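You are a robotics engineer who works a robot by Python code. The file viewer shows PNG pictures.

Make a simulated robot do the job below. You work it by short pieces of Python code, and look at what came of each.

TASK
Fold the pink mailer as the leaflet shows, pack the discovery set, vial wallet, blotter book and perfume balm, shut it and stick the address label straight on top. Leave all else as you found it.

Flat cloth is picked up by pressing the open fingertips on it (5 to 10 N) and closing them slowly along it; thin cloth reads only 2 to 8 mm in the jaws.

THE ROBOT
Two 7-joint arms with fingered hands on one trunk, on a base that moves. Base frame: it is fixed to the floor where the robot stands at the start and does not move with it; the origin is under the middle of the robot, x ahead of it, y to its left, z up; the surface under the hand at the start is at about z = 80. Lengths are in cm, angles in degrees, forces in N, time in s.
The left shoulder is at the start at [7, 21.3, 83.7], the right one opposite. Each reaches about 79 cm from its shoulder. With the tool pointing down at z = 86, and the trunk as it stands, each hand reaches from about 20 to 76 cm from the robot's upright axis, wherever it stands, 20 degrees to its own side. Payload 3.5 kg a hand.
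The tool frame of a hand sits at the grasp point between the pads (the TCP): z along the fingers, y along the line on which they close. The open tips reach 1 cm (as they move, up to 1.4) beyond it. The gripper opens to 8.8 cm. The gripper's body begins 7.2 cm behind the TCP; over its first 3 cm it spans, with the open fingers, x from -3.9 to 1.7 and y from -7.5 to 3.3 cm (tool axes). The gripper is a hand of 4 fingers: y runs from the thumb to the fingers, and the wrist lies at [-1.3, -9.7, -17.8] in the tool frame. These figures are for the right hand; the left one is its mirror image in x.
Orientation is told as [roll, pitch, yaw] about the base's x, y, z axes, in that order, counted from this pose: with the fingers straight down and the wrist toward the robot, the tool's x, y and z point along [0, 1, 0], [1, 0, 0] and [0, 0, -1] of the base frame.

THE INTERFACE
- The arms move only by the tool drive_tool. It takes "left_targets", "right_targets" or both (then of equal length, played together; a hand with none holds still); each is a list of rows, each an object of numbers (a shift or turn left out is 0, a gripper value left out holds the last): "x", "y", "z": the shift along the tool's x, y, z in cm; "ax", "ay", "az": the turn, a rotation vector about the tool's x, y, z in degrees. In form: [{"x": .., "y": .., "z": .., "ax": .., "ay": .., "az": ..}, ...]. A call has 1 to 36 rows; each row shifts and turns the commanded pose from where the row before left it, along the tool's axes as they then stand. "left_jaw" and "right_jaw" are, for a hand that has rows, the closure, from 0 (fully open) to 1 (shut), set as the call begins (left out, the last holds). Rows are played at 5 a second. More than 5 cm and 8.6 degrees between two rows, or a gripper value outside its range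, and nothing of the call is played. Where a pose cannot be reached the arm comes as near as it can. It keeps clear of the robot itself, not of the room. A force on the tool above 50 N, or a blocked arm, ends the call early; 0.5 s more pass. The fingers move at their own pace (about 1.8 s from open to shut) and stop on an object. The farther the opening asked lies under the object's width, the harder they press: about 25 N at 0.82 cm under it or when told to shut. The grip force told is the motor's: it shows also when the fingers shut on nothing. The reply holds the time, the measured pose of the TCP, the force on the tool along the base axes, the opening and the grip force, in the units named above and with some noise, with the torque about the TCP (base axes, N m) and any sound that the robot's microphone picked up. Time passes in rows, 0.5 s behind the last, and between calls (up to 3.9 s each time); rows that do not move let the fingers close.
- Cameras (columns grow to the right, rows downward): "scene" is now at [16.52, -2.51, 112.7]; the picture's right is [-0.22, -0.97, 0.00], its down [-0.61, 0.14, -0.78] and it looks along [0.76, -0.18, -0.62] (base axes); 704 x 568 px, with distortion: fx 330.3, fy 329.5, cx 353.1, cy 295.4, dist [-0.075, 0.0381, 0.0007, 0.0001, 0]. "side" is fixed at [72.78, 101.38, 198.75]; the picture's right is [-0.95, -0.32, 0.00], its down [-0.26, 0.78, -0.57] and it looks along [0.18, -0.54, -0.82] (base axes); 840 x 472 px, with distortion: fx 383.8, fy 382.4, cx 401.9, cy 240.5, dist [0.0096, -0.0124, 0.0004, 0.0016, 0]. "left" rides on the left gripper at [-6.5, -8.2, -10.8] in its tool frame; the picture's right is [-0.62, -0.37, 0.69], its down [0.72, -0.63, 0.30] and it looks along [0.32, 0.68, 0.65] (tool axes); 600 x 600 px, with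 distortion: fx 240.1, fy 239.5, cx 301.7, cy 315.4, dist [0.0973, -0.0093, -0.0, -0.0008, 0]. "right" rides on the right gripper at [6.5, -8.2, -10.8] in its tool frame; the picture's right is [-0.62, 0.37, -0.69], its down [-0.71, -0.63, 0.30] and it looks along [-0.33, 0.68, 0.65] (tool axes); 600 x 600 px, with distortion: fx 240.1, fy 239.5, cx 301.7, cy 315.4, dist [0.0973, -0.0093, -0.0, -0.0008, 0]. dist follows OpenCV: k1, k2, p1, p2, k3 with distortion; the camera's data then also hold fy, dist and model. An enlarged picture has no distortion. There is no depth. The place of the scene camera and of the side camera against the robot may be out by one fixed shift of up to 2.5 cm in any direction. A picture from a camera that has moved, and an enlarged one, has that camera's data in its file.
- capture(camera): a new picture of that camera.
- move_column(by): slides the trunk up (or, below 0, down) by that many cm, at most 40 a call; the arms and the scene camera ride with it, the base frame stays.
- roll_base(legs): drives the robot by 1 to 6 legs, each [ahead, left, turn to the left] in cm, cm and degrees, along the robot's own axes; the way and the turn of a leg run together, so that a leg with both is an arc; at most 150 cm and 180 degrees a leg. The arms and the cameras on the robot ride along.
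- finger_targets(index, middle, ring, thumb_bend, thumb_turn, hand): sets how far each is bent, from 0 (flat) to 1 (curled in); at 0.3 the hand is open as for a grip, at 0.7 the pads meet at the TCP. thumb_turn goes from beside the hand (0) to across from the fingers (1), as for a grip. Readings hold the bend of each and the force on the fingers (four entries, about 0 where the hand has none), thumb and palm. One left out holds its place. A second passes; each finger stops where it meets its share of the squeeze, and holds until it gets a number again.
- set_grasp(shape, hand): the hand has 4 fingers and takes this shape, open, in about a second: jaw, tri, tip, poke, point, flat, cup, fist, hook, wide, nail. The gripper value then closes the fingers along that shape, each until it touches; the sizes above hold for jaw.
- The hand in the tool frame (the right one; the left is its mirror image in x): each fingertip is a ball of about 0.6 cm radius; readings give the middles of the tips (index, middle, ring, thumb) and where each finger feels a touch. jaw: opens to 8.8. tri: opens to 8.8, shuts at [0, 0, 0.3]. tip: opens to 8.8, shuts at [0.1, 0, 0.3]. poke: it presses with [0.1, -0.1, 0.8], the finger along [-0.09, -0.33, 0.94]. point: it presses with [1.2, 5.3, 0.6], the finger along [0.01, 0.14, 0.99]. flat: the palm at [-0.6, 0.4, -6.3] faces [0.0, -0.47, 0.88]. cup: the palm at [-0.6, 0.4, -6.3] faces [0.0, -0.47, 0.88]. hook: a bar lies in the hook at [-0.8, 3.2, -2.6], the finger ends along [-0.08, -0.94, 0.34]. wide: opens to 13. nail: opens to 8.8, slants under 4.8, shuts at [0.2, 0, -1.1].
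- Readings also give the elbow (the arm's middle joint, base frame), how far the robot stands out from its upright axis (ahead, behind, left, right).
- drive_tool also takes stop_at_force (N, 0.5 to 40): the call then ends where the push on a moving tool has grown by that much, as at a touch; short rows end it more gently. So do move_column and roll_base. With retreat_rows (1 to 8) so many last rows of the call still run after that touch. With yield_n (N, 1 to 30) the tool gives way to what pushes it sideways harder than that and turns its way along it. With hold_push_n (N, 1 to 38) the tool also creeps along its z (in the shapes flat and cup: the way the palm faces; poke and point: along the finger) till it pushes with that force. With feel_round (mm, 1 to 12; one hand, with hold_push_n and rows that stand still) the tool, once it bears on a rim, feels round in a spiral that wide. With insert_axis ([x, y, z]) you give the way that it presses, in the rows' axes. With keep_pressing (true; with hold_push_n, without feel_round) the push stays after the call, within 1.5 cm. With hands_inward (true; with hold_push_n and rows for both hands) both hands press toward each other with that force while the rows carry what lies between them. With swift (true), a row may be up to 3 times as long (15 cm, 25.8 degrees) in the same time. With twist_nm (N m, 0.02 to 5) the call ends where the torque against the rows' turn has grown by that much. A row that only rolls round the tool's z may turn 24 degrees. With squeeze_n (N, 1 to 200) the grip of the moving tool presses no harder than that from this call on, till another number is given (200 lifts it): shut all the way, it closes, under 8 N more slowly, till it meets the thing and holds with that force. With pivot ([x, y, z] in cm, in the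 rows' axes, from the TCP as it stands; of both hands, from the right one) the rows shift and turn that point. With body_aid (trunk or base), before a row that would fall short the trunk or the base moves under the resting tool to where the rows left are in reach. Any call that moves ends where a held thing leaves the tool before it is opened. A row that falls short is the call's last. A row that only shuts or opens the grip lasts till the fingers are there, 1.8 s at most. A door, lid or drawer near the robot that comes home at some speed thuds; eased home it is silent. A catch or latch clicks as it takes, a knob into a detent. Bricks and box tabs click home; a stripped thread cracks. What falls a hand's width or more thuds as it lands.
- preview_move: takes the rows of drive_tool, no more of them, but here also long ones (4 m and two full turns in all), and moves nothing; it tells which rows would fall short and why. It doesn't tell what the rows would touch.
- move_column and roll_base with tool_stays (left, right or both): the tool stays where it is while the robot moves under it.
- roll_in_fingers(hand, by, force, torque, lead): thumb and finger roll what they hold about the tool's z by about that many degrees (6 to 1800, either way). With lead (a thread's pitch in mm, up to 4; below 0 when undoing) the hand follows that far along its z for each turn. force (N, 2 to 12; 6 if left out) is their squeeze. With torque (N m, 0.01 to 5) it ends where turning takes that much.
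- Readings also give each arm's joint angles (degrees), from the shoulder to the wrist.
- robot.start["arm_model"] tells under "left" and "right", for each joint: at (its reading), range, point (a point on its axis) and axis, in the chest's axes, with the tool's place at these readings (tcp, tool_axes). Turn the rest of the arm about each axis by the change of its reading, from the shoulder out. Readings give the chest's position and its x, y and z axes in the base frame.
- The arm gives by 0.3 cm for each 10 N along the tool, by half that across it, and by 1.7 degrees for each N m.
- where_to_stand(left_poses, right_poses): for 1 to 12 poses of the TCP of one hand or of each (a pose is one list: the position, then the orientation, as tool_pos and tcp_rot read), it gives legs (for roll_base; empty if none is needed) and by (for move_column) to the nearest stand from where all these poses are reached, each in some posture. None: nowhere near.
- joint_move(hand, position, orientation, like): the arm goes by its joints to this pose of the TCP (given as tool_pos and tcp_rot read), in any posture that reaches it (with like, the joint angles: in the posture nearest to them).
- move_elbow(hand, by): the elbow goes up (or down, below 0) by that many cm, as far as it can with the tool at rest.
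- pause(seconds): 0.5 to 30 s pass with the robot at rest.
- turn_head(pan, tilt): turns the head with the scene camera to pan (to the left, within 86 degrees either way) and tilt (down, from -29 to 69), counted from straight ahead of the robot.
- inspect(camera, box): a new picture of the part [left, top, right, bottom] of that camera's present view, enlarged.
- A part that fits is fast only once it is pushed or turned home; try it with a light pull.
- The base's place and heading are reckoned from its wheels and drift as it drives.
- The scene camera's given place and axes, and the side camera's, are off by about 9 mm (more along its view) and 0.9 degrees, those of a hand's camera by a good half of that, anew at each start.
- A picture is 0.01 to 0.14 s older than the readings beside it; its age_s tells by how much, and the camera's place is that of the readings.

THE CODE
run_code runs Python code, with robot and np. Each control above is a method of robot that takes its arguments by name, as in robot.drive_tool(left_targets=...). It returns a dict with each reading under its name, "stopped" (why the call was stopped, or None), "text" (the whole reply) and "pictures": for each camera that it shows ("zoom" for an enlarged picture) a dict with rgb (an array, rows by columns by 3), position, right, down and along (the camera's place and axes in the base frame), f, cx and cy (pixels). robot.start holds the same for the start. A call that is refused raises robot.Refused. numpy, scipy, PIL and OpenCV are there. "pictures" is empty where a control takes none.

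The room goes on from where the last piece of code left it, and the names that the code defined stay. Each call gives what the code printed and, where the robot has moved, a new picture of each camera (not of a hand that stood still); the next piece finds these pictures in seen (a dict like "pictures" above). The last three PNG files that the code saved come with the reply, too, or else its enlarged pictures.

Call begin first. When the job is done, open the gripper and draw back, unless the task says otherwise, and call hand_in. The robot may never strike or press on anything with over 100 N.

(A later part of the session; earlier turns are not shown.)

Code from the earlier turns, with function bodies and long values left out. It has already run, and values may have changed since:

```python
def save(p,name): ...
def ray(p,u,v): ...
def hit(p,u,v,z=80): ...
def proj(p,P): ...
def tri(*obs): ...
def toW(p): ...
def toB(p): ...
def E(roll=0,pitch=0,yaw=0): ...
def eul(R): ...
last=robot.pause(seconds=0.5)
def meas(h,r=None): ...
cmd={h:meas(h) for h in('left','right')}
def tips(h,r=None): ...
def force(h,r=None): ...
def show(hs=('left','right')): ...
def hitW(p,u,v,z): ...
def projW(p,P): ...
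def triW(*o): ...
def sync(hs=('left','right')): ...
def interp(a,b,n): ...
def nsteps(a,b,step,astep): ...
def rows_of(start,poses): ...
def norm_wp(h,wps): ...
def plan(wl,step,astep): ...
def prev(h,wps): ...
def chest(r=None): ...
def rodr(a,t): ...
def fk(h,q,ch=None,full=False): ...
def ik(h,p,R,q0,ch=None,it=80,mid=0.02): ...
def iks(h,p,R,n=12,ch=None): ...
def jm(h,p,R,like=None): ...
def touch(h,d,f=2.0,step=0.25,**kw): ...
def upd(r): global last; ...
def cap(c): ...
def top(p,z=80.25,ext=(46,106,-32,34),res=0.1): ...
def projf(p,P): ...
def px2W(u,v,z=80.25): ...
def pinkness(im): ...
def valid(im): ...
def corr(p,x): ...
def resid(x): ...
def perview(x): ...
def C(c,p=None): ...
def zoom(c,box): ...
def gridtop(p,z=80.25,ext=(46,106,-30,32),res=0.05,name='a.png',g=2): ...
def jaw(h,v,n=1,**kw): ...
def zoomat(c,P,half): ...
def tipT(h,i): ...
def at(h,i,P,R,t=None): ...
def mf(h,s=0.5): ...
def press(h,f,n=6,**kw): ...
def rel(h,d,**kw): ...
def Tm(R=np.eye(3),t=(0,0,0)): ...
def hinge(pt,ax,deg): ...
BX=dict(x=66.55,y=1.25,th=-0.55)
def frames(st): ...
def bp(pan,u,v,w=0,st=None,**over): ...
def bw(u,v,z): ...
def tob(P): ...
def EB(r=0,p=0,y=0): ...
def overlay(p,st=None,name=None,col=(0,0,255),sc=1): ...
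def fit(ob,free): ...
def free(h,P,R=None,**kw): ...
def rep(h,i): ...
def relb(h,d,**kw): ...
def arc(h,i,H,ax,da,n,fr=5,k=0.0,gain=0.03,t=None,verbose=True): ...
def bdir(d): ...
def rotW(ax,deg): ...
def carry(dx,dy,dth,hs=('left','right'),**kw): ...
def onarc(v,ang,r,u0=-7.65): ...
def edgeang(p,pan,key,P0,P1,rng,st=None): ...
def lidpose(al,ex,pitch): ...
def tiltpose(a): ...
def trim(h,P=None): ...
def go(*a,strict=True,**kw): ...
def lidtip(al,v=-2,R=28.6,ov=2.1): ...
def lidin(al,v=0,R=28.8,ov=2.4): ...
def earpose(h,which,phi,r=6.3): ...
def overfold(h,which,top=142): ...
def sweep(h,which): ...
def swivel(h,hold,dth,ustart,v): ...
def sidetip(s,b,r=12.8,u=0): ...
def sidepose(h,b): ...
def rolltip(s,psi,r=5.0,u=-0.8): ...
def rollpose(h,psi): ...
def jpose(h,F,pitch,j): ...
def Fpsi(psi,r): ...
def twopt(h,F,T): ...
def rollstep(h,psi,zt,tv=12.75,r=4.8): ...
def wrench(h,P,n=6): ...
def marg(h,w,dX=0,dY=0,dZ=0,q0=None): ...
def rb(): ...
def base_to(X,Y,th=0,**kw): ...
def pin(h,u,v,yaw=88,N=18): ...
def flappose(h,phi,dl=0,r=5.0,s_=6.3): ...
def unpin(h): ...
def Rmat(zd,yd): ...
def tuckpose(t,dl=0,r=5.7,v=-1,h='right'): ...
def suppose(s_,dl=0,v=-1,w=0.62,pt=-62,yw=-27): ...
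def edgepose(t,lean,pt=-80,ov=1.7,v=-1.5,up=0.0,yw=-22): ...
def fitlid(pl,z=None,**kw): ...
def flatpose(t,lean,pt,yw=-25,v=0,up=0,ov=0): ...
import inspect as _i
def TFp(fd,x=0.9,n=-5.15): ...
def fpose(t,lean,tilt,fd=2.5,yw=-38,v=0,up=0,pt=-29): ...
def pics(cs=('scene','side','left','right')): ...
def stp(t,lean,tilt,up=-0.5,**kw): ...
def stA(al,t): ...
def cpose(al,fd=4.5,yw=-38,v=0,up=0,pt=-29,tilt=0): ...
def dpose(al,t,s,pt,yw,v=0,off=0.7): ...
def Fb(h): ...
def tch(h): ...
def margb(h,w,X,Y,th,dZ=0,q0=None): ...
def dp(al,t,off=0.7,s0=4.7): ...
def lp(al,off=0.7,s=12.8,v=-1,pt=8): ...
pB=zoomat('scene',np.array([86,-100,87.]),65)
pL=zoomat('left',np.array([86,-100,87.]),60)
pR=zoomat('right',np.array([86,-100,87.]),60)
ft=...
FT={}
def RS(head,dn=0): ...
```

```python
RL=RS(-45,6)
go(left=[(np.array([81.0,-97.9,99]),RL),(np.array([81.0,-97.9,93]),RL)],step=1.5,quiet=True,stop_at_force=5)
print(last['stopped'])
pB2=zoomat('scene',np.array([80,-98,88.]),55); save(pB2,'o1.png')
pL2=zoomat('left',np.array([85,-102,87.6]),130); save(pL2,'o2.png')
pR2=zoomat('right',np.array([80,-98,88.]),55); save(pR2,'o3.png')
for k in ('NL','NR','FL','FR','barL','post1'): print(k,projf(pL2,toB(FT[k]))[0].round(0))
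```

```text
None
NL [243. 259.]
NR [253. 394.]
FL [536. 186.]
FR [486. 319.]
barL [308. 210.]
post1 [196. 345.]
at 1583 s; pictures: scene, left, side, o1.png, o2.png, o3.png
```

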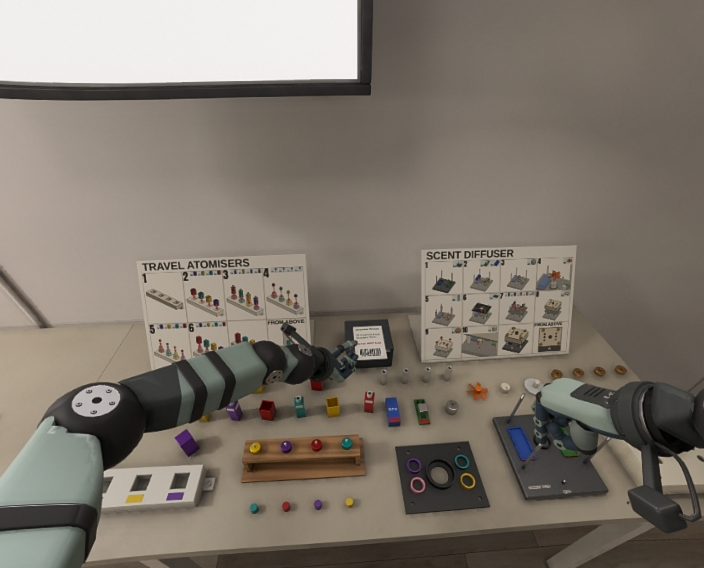

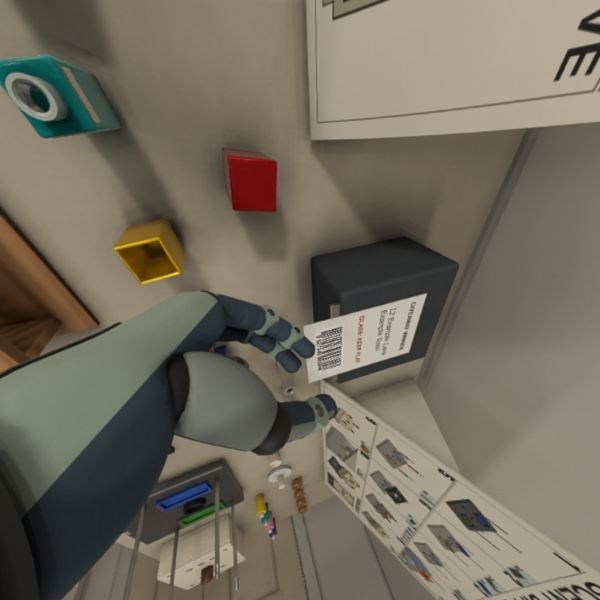

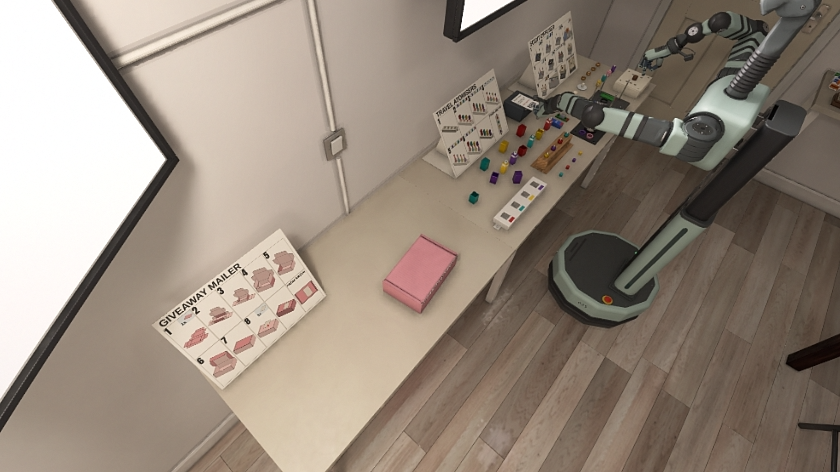

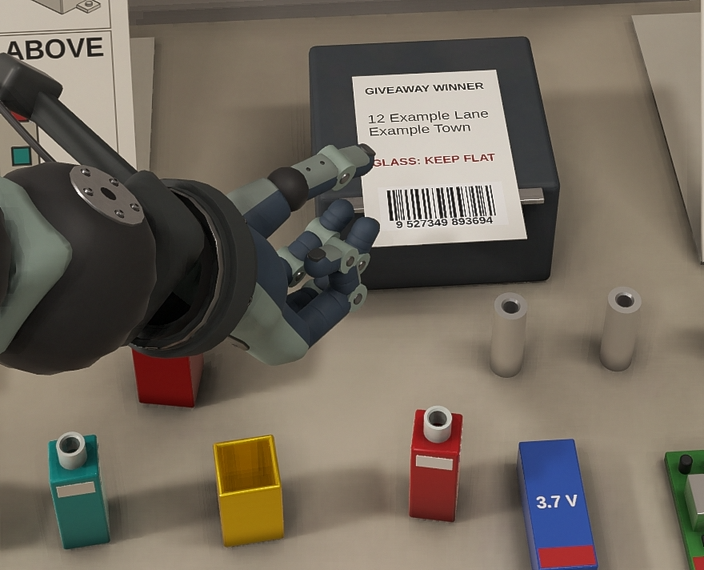

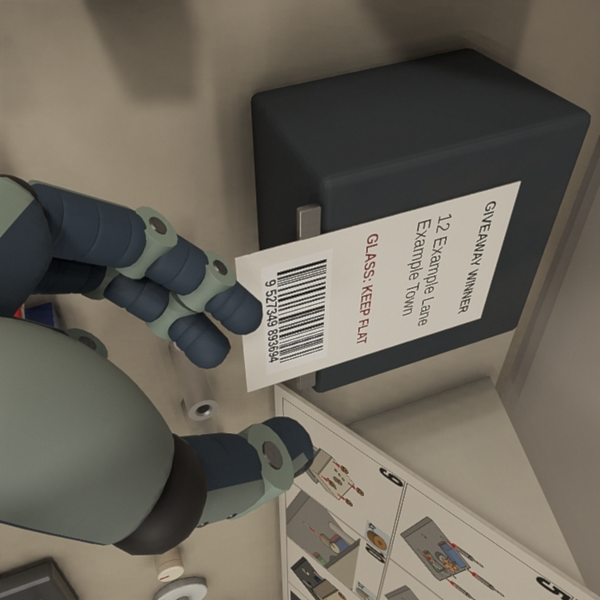

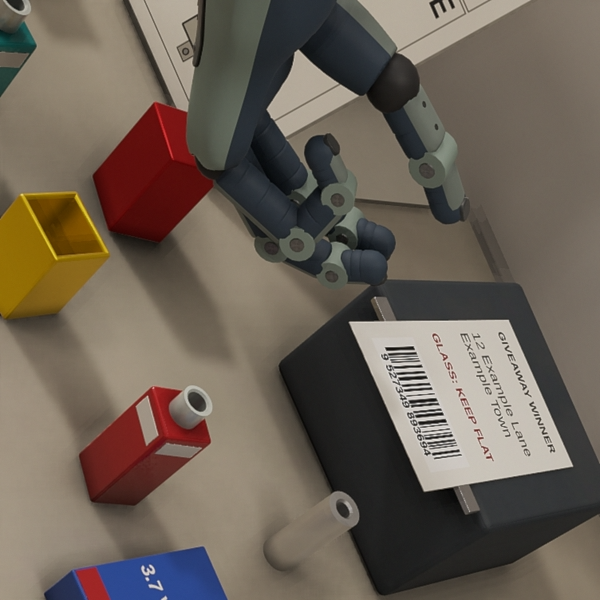

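```python
for k,a,b in (('NL',(236,257),(350,322)),('NR',(247,392),(425,491)),('FL',(520,181),(508,319)),('FR',(483,319),(573,466)),('barL',(298,208),(371,300))):
    X,e=triW((pL2,*a),(pR2,*b),(pB,*ft[k][0])); print(k,X.round(2),e); FT[k]=X
go(left=[(np.array([80.8,-98.1,88.0]),RL)],step=0.6,quiet=True,stop_at_force=3); print(last['stopped'],last.get('left_touch'))
pR2=zoomat('right',np.array([80,-98,86.]),55); save(pR2,'o3.png')
pL2=zoomat('left',np.array([84,-101,87.6]),110); save(pL2,'o2.png')
pB2=zoomat('scene',np.array([80,-98,86.]),55); save(pB2,'o1.png')
```

```text
NL [ 82.5  -98.8   87.57] [0.17 0.12 0.06]
NR [  82.48 -106.41   87.6 ] [0.17 0.15 0.06]
FL [ 93.85 -98.74  87.6 ] [0.16 0.09 0.09]
FR [  93.93 -106.39   87.62] [0.06 0.09 0.11]
barL [ 84.92 -97.6   87.31] [0.2  0.05 0.15]
None None
at 1586 s; pictures: scene, left, side, o3.png, o2.png, o1.png
```

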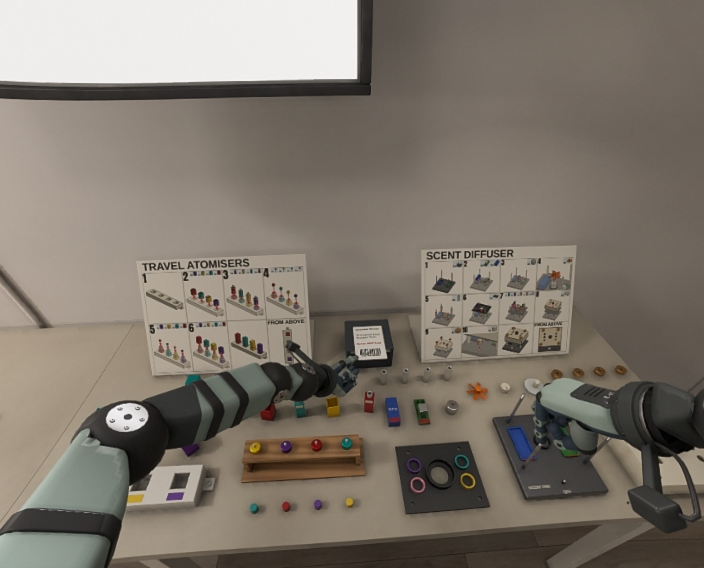

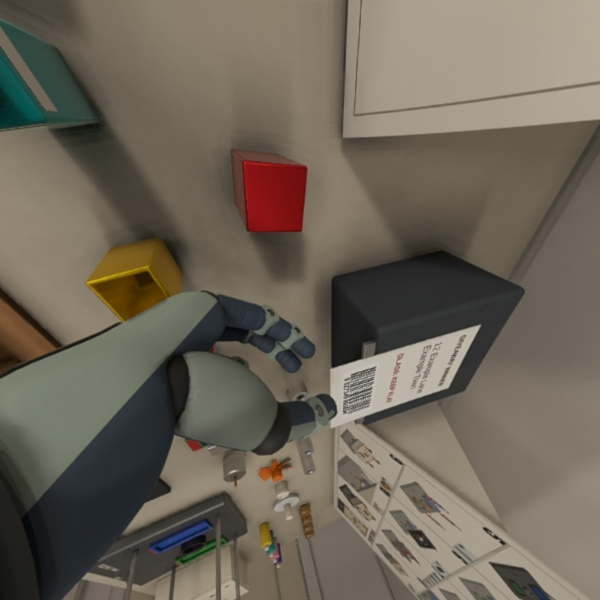

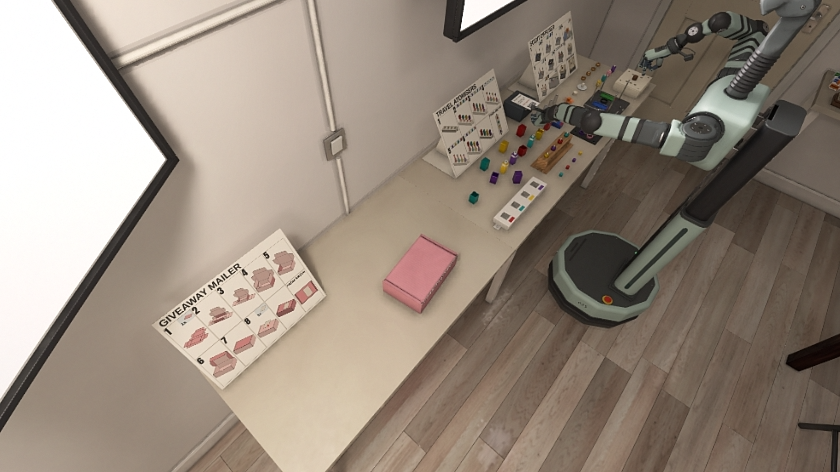

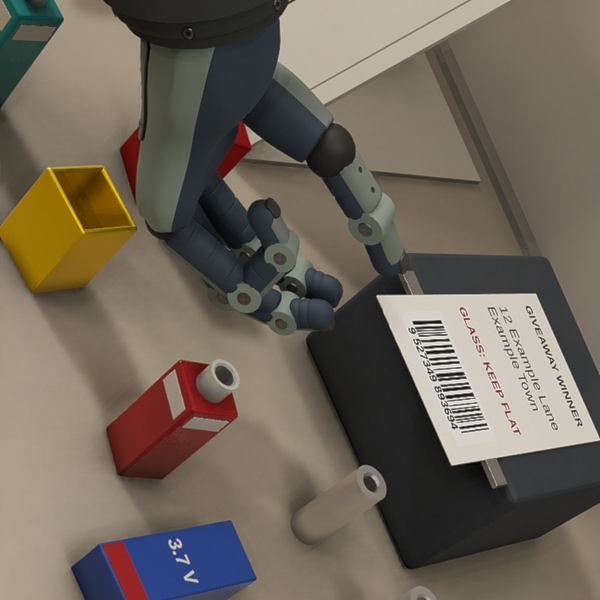

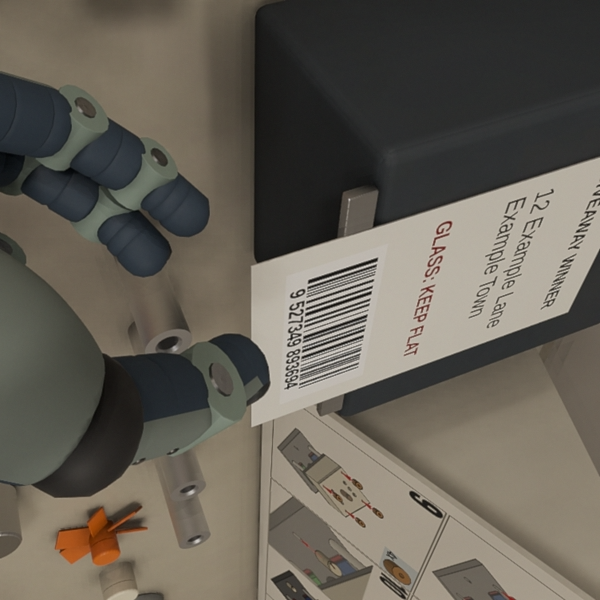

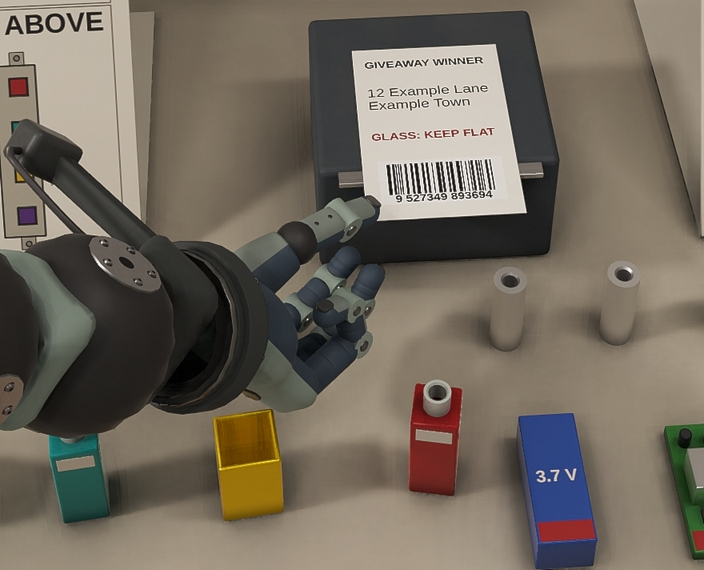

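```python
print(hitW(pL2,251,266,87.58).round(2),hitW(pL2,252,426,87.58).round(2),hitW(pL2,343,191,87.35).round(2))
RL=RS(-45,3)
go(left=[(np.array([83.25,-100.75,87.65]),RL)],step=0.4,quiet=True,stop_at_force=2.5); print(last['stopped'],last.get('left_touch'),tips('left').round(2))
pR2=zoomat('right',np.array([82,-100,86.]),45); save(pR2,'o3.png')
pL2=zoomat('left',np.array([84,-101,87.6]),110); save(pL2,'o2.png')
pB2=zoomat('scene',np.array([82,-100,86.]),45); save(pB2,'o1.png')
```

```text
[ 82.47 -98.53  87.58] [  82.57 -106.06   87.58] [ 84.79 -97.2   87.35]
None None [[  84.   -100.37   85.94]
 [  82.9  -101.41   85.99]
 [  78.67  -98.93   88.66]
 [  83.67 -101.02   89.48]]
at 1589 s; pictures: scene, left, side, o3.png, o2.png, o1.png
```

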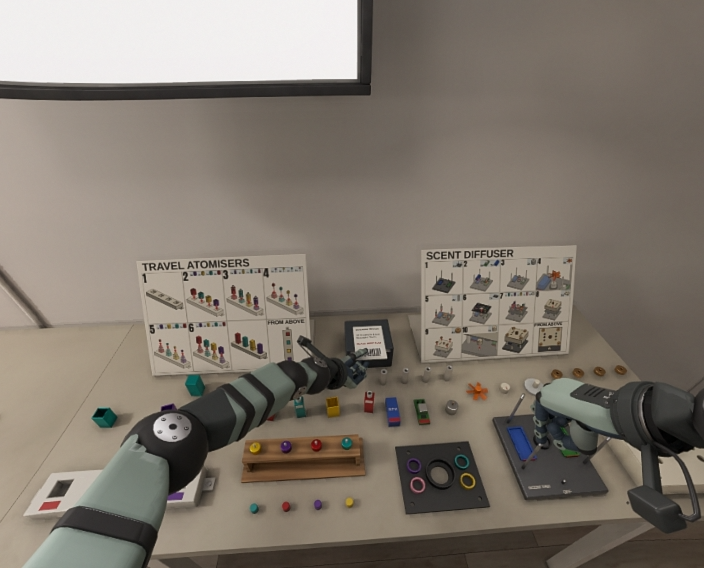

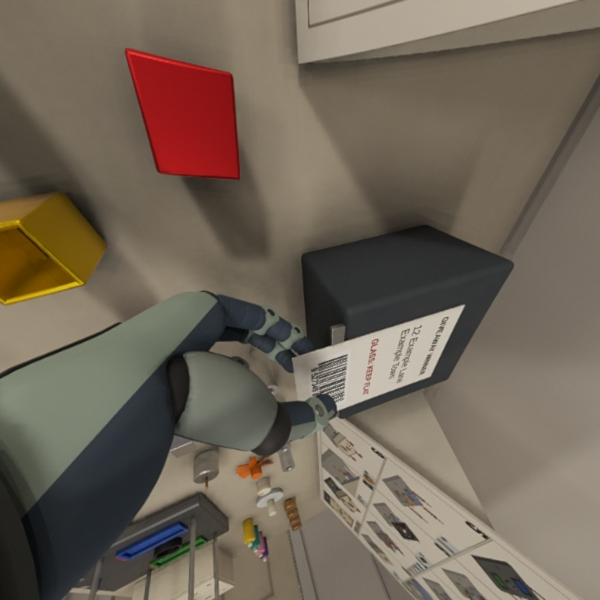

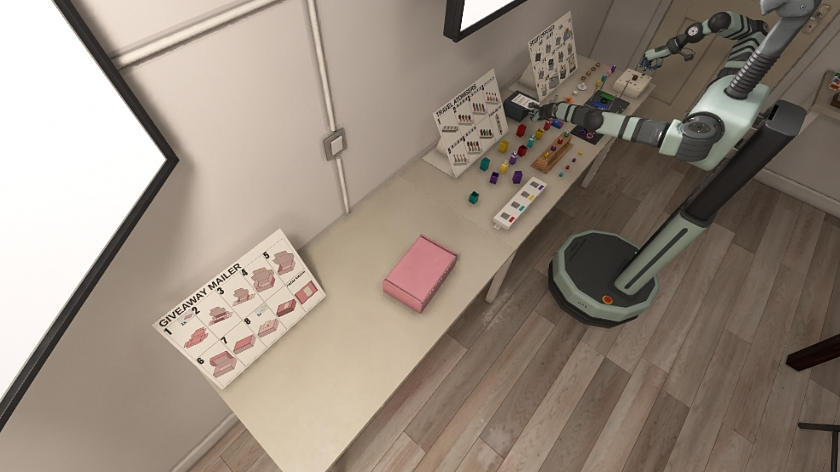

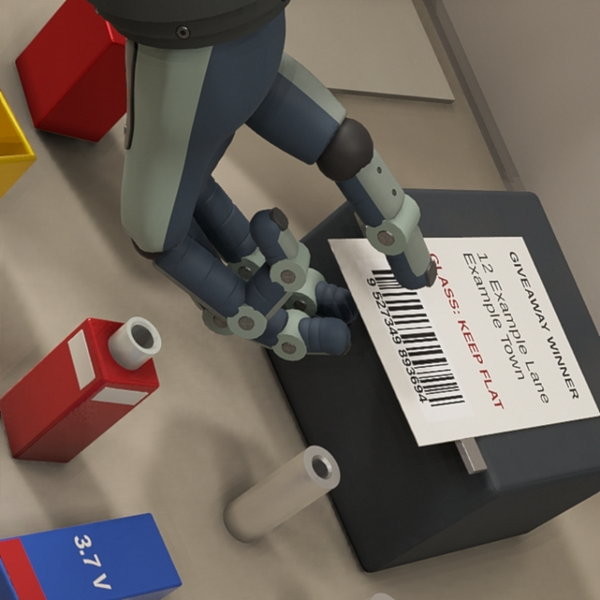

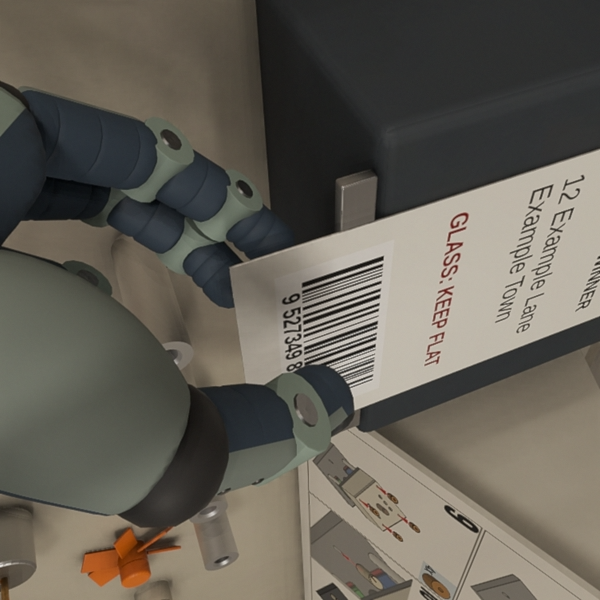

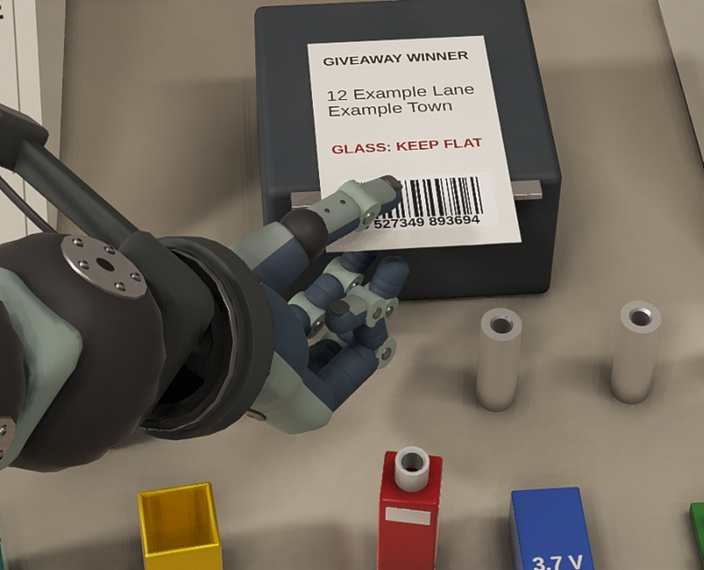

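```python
rel('left',[0,0,-0.08],quiet=True)
jaw('left',0.9,n=4,squeeze_n=10); print(last['left_opening'],last['left_finger forces'],tips('left').round(2))
r=jaw('left',1.0,n=5,squeeze_n=10); print(last['left_opening'],last['left_finger forces'],tips('left').round(2),last.get('left_touch'),force('left').round(1))
pR2=zoomat('right',np.array([86,-101,87.]),45); save(pR2,'o3.png')
pL2=zoomat('left',np.array([86,-101,87.6]),120); save(pL2,'o2.png')
pB2=zoomat('scene',np.array([85,-101,87.]),45); save(pB2,'o1.png')
```

```text
0.86 [0.1, 0.1, 0.0, 0.1, 0.1, 0.0] [[  84.09 -100.52   86.71]
 [  82.98 -101.53   86.7 ]
 [  78.67  -98.94   88.66]
 [  83.57 -100.88   88.91]]
0.01 [5.0, 3.9, 0.0, 0.0, 8.9, 0.1] [[  84.02 -100.41   87.44]
 [  83.02 -101.53   87.25]
 [  78.3   -98.72   88.7 ]
 [  83.57 -100.87   88.22]] [[-0.66, -0.05, 0.3], [0.91, 0.06, 0.15], None, [-0.03, -0.12, 0.15]] [0.5 0.1 0.1]
at 1592 s; pictures: scene, left, side, o3.png, o2.png, o1.png
```

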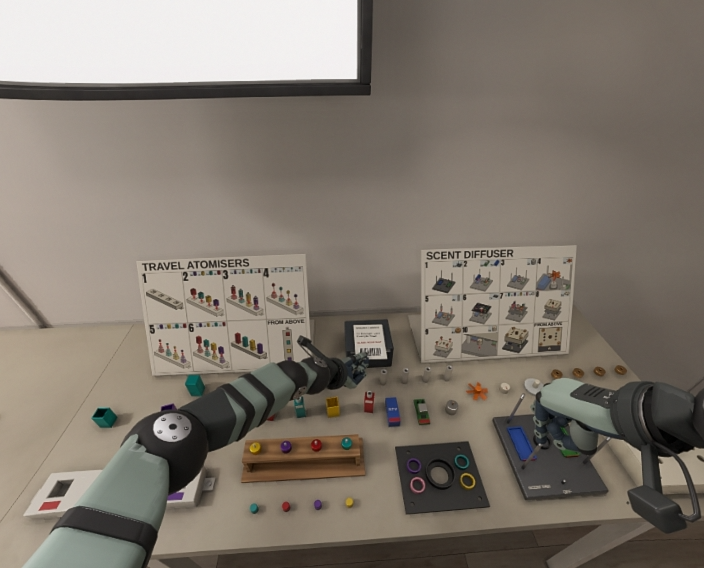

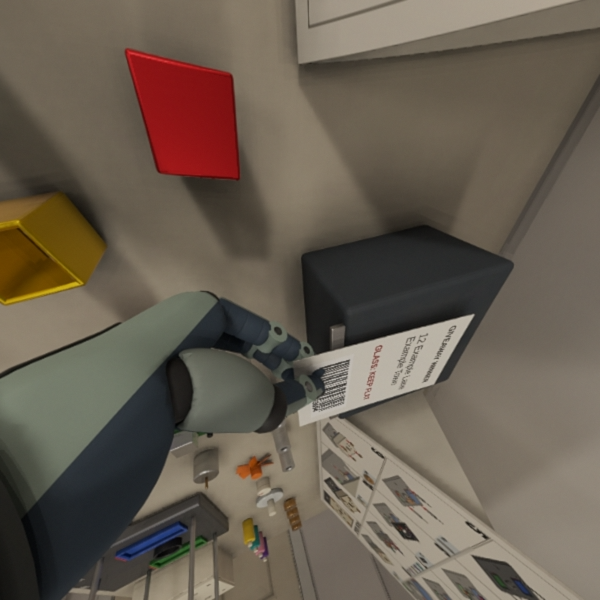

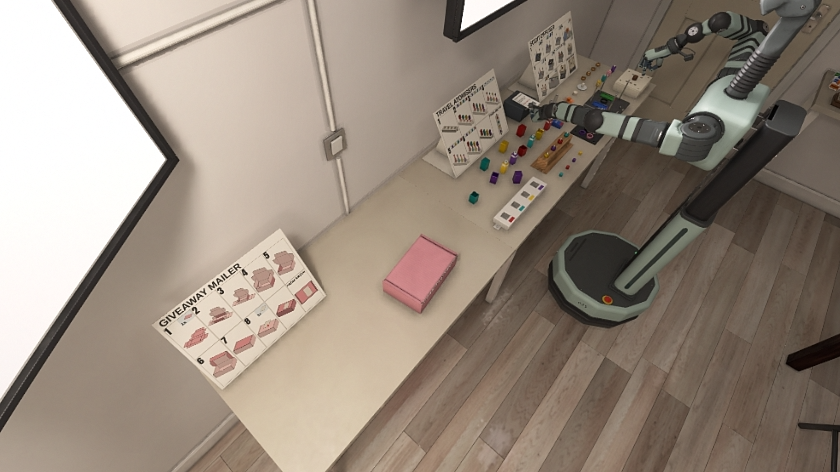

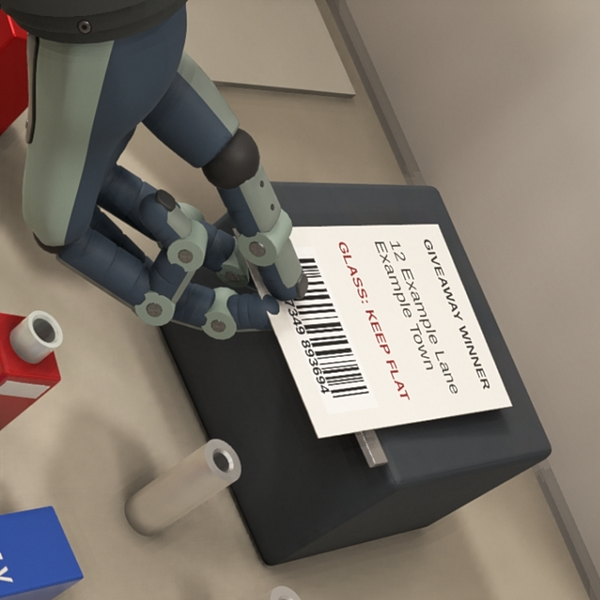

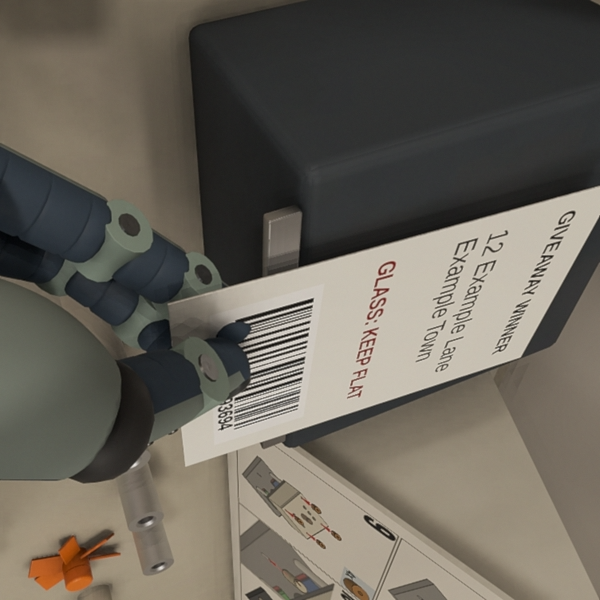

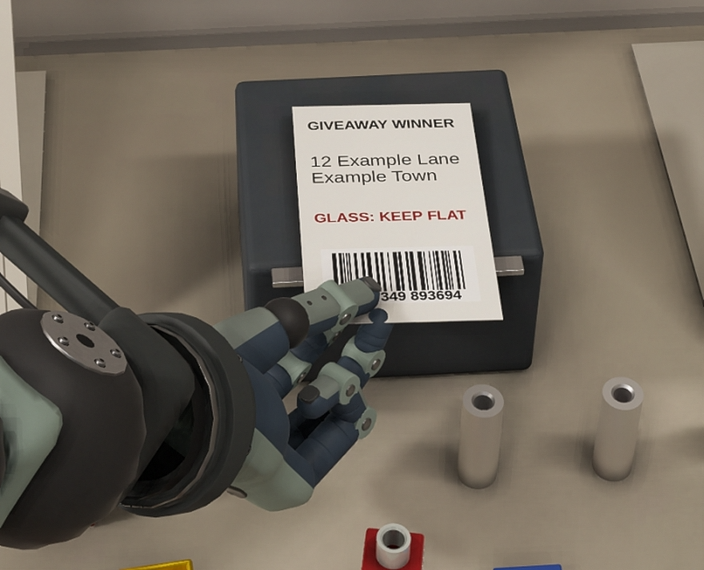

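```python
sync('left'); cmd['left']=(cmd['left'][0],RL)
go(left=[cmd['left'][0]+[-0.5,0,2.5]],step=0.3,quiet=True,stop_at_force=4); print(last['stopped'],force('left').round(1),last['left_finger forces'])
go(left=[cmd['left'][0]+[-1,0,6]],step=0.8,quiet=True); print(last['stopped'],force('left').round(1),last['left_finger forces'])
c=cmd['left'][0]+[4,-2,0]
pR2=zoomat('right',c,50); save(pR2,'o3.png')
pL2=zoomat('left',c,130); save(pL2,'o2.png')
pB2=zoomat('scene',c,50); save(pB2,'o1.png')
```

```text
None [0.4 1.1 0.3] [4.7, 4.4, 0.0, 0.0, 9.1, 0.1]
None [0.2 0.2 0.1] [5.1, 4.5, 0.1, 0.0, 9.6, 0.0]
at 1596 s; pictures: scene, left, side, o3.png, o2.png, o1.png
```

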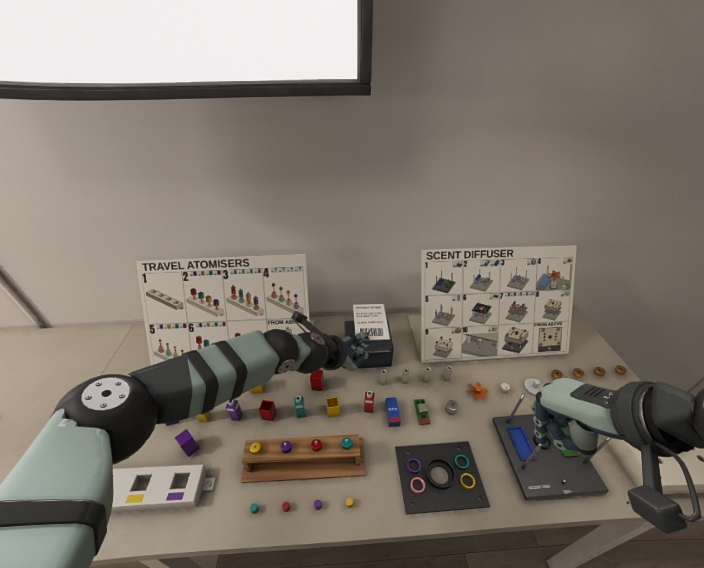

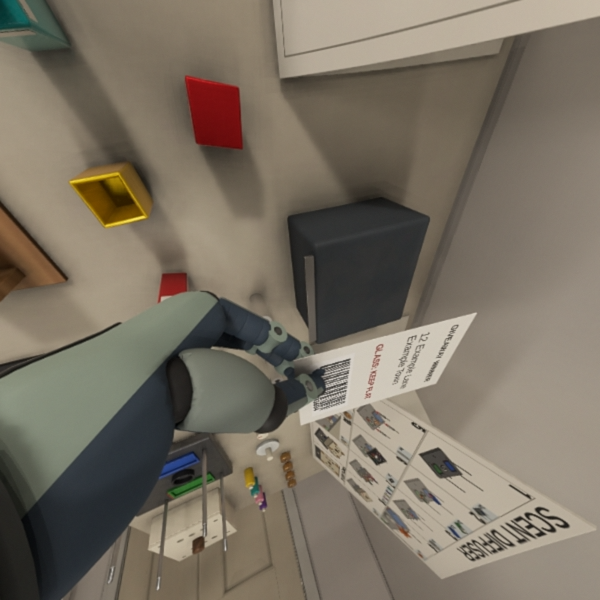

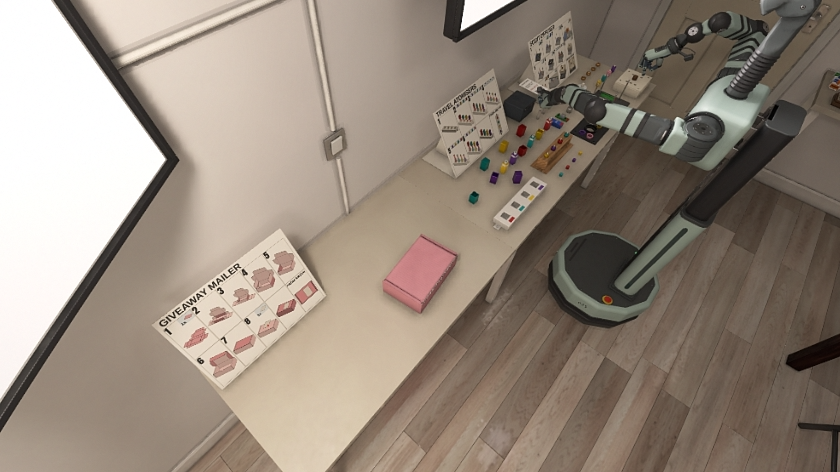

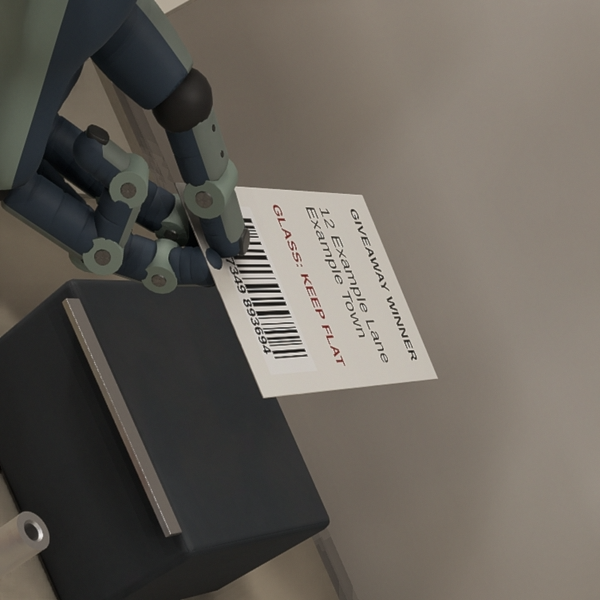

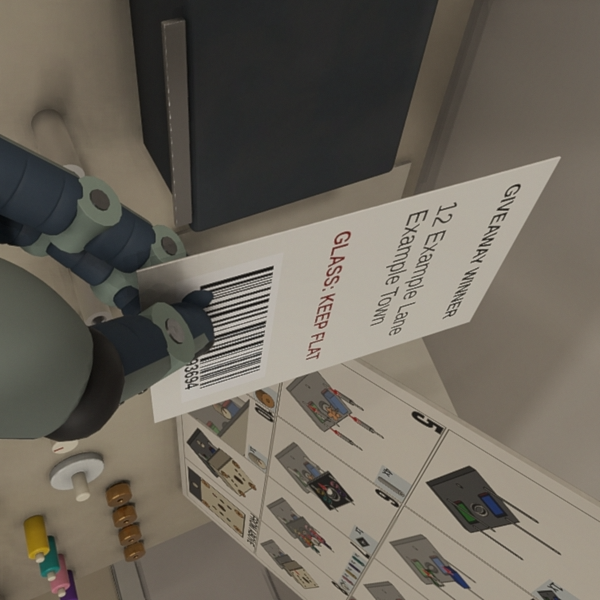

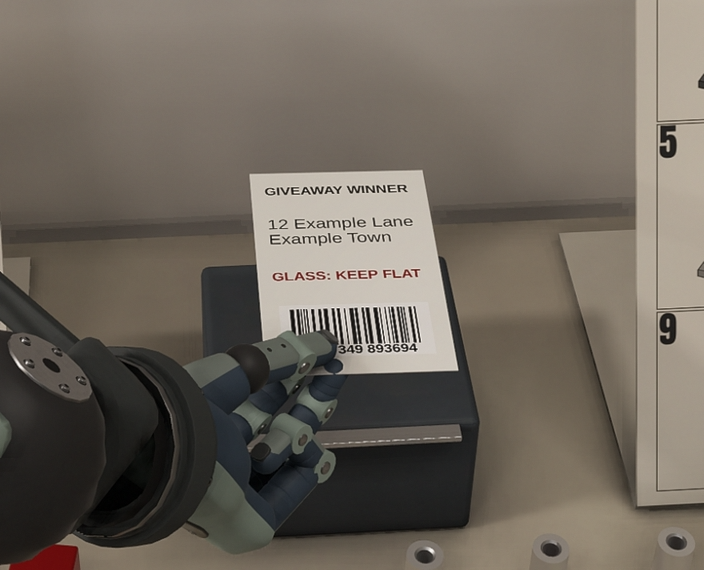

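```python
P,R=meas('left'); LT={}
for k,o in {'FL':((249,174),(560,157),(360,195)),'FR':((423,170),(470,322),(437,379)),'NR':((458,371),(155,422),(263,397)),'NL':(None,(137,270),(178,183))}.items():
    X,e=triW(*[(p,*uv) for p,uv in zip((pB2,pL2,pR2),o) if uv]); LT[k]=R.T@(X-P); print(k,X.round(2),e,LT[k].round(2))
print([np.linalg.norm(LT[a]-LT[b]).round(2) for a,b in (('FL','FR'),('NL','NR'),('FL','NL'),('FR','NR'))])
go(left=[cmd['left'][0]+[-3,0,6],np.array([66,-90,106.])],step=1.5,quiet=True); print(last['left_finger forces'],last['left_joint angles'])
```

```text
FL [ 92.35 -98.71  96.89] [0.06 0.03 0.04] [-8.83 -1.07  6.07]
FR [  92.36 -106.34   96.74] [0.04 0.01 0.05] [-3.43 -1.25 11.47]
NR [  80.98 -106.29   96.12] [0.03 0.03 0.03] [ 4.57 -0.15  3.42]
NL [ 81.02 -98.72  96.3 ] [0.11 0.11] [-0.82 -0.02 -1.9 ]
[np.float64(7.64), np.float64(7.57), np.float64(11.34), np.float64(11.4)]
[5.2, 4.6, 0.0, 0.1, 9.7, 0.1] [108.7, 46.7, 69.5, 122.9, 33.5, 17.0, 115.1]
at 1601 s; pictures: scene, left, side
```

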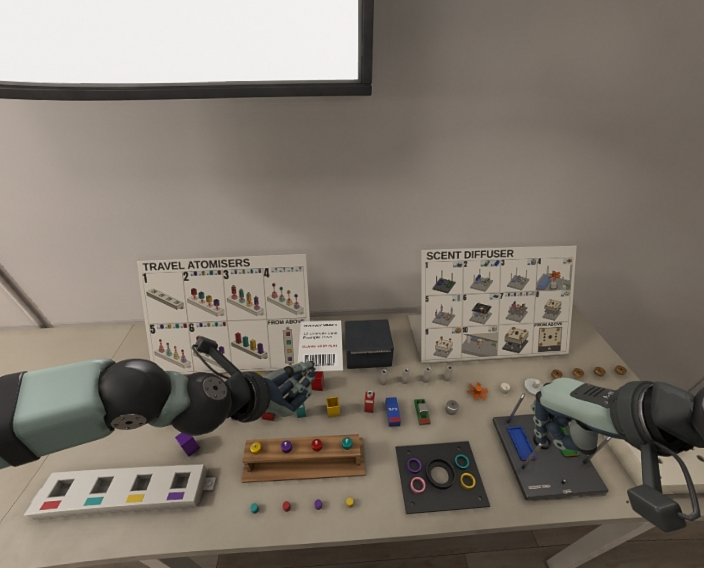

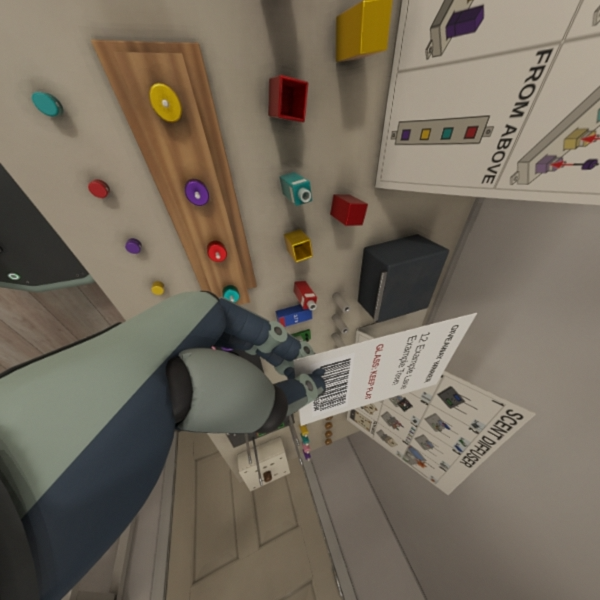

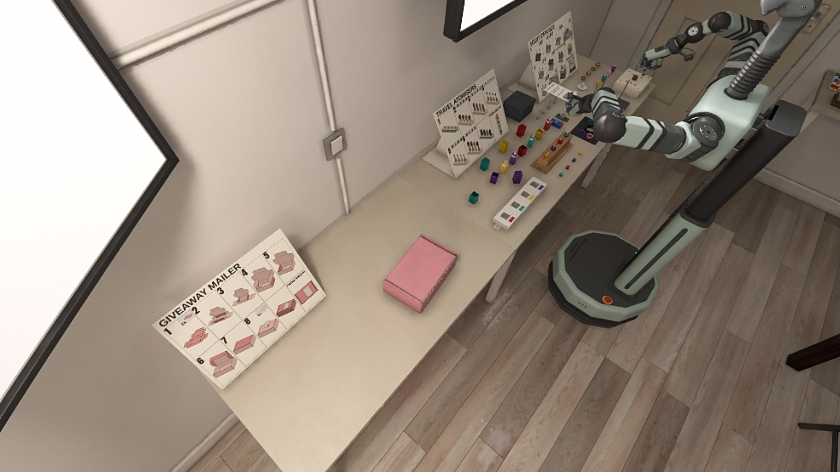

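```python
base_to(12,-48,0); print(last['stopped'],last['left_finger forces'])
base_to(11,0,4); print(last['stopped'],last['left_finger forces'])
upd(robot.turn_head(pan=-3,tilt=50))
pics()
overlay(p_scene,BX,'o1.png',sc=1.5);overlay(p_right,BX,'o2.png',sc=1.5);overlay(p_left,BX,'o3.png',sc=1.5)
```

```text
robot [ 11.37 -46.94   0.6 ]
None [5.1, 4.5, 0.0, 0.1, 9.8, 0.0]
robot [9.18 0.65 4.9 ]
None [5.2, 4.4, 0.0, 0.0, 9.7, 0.0]
at 1608 s; pictures: scene, right, left, side, o1.png, o2.png, o3.png
```

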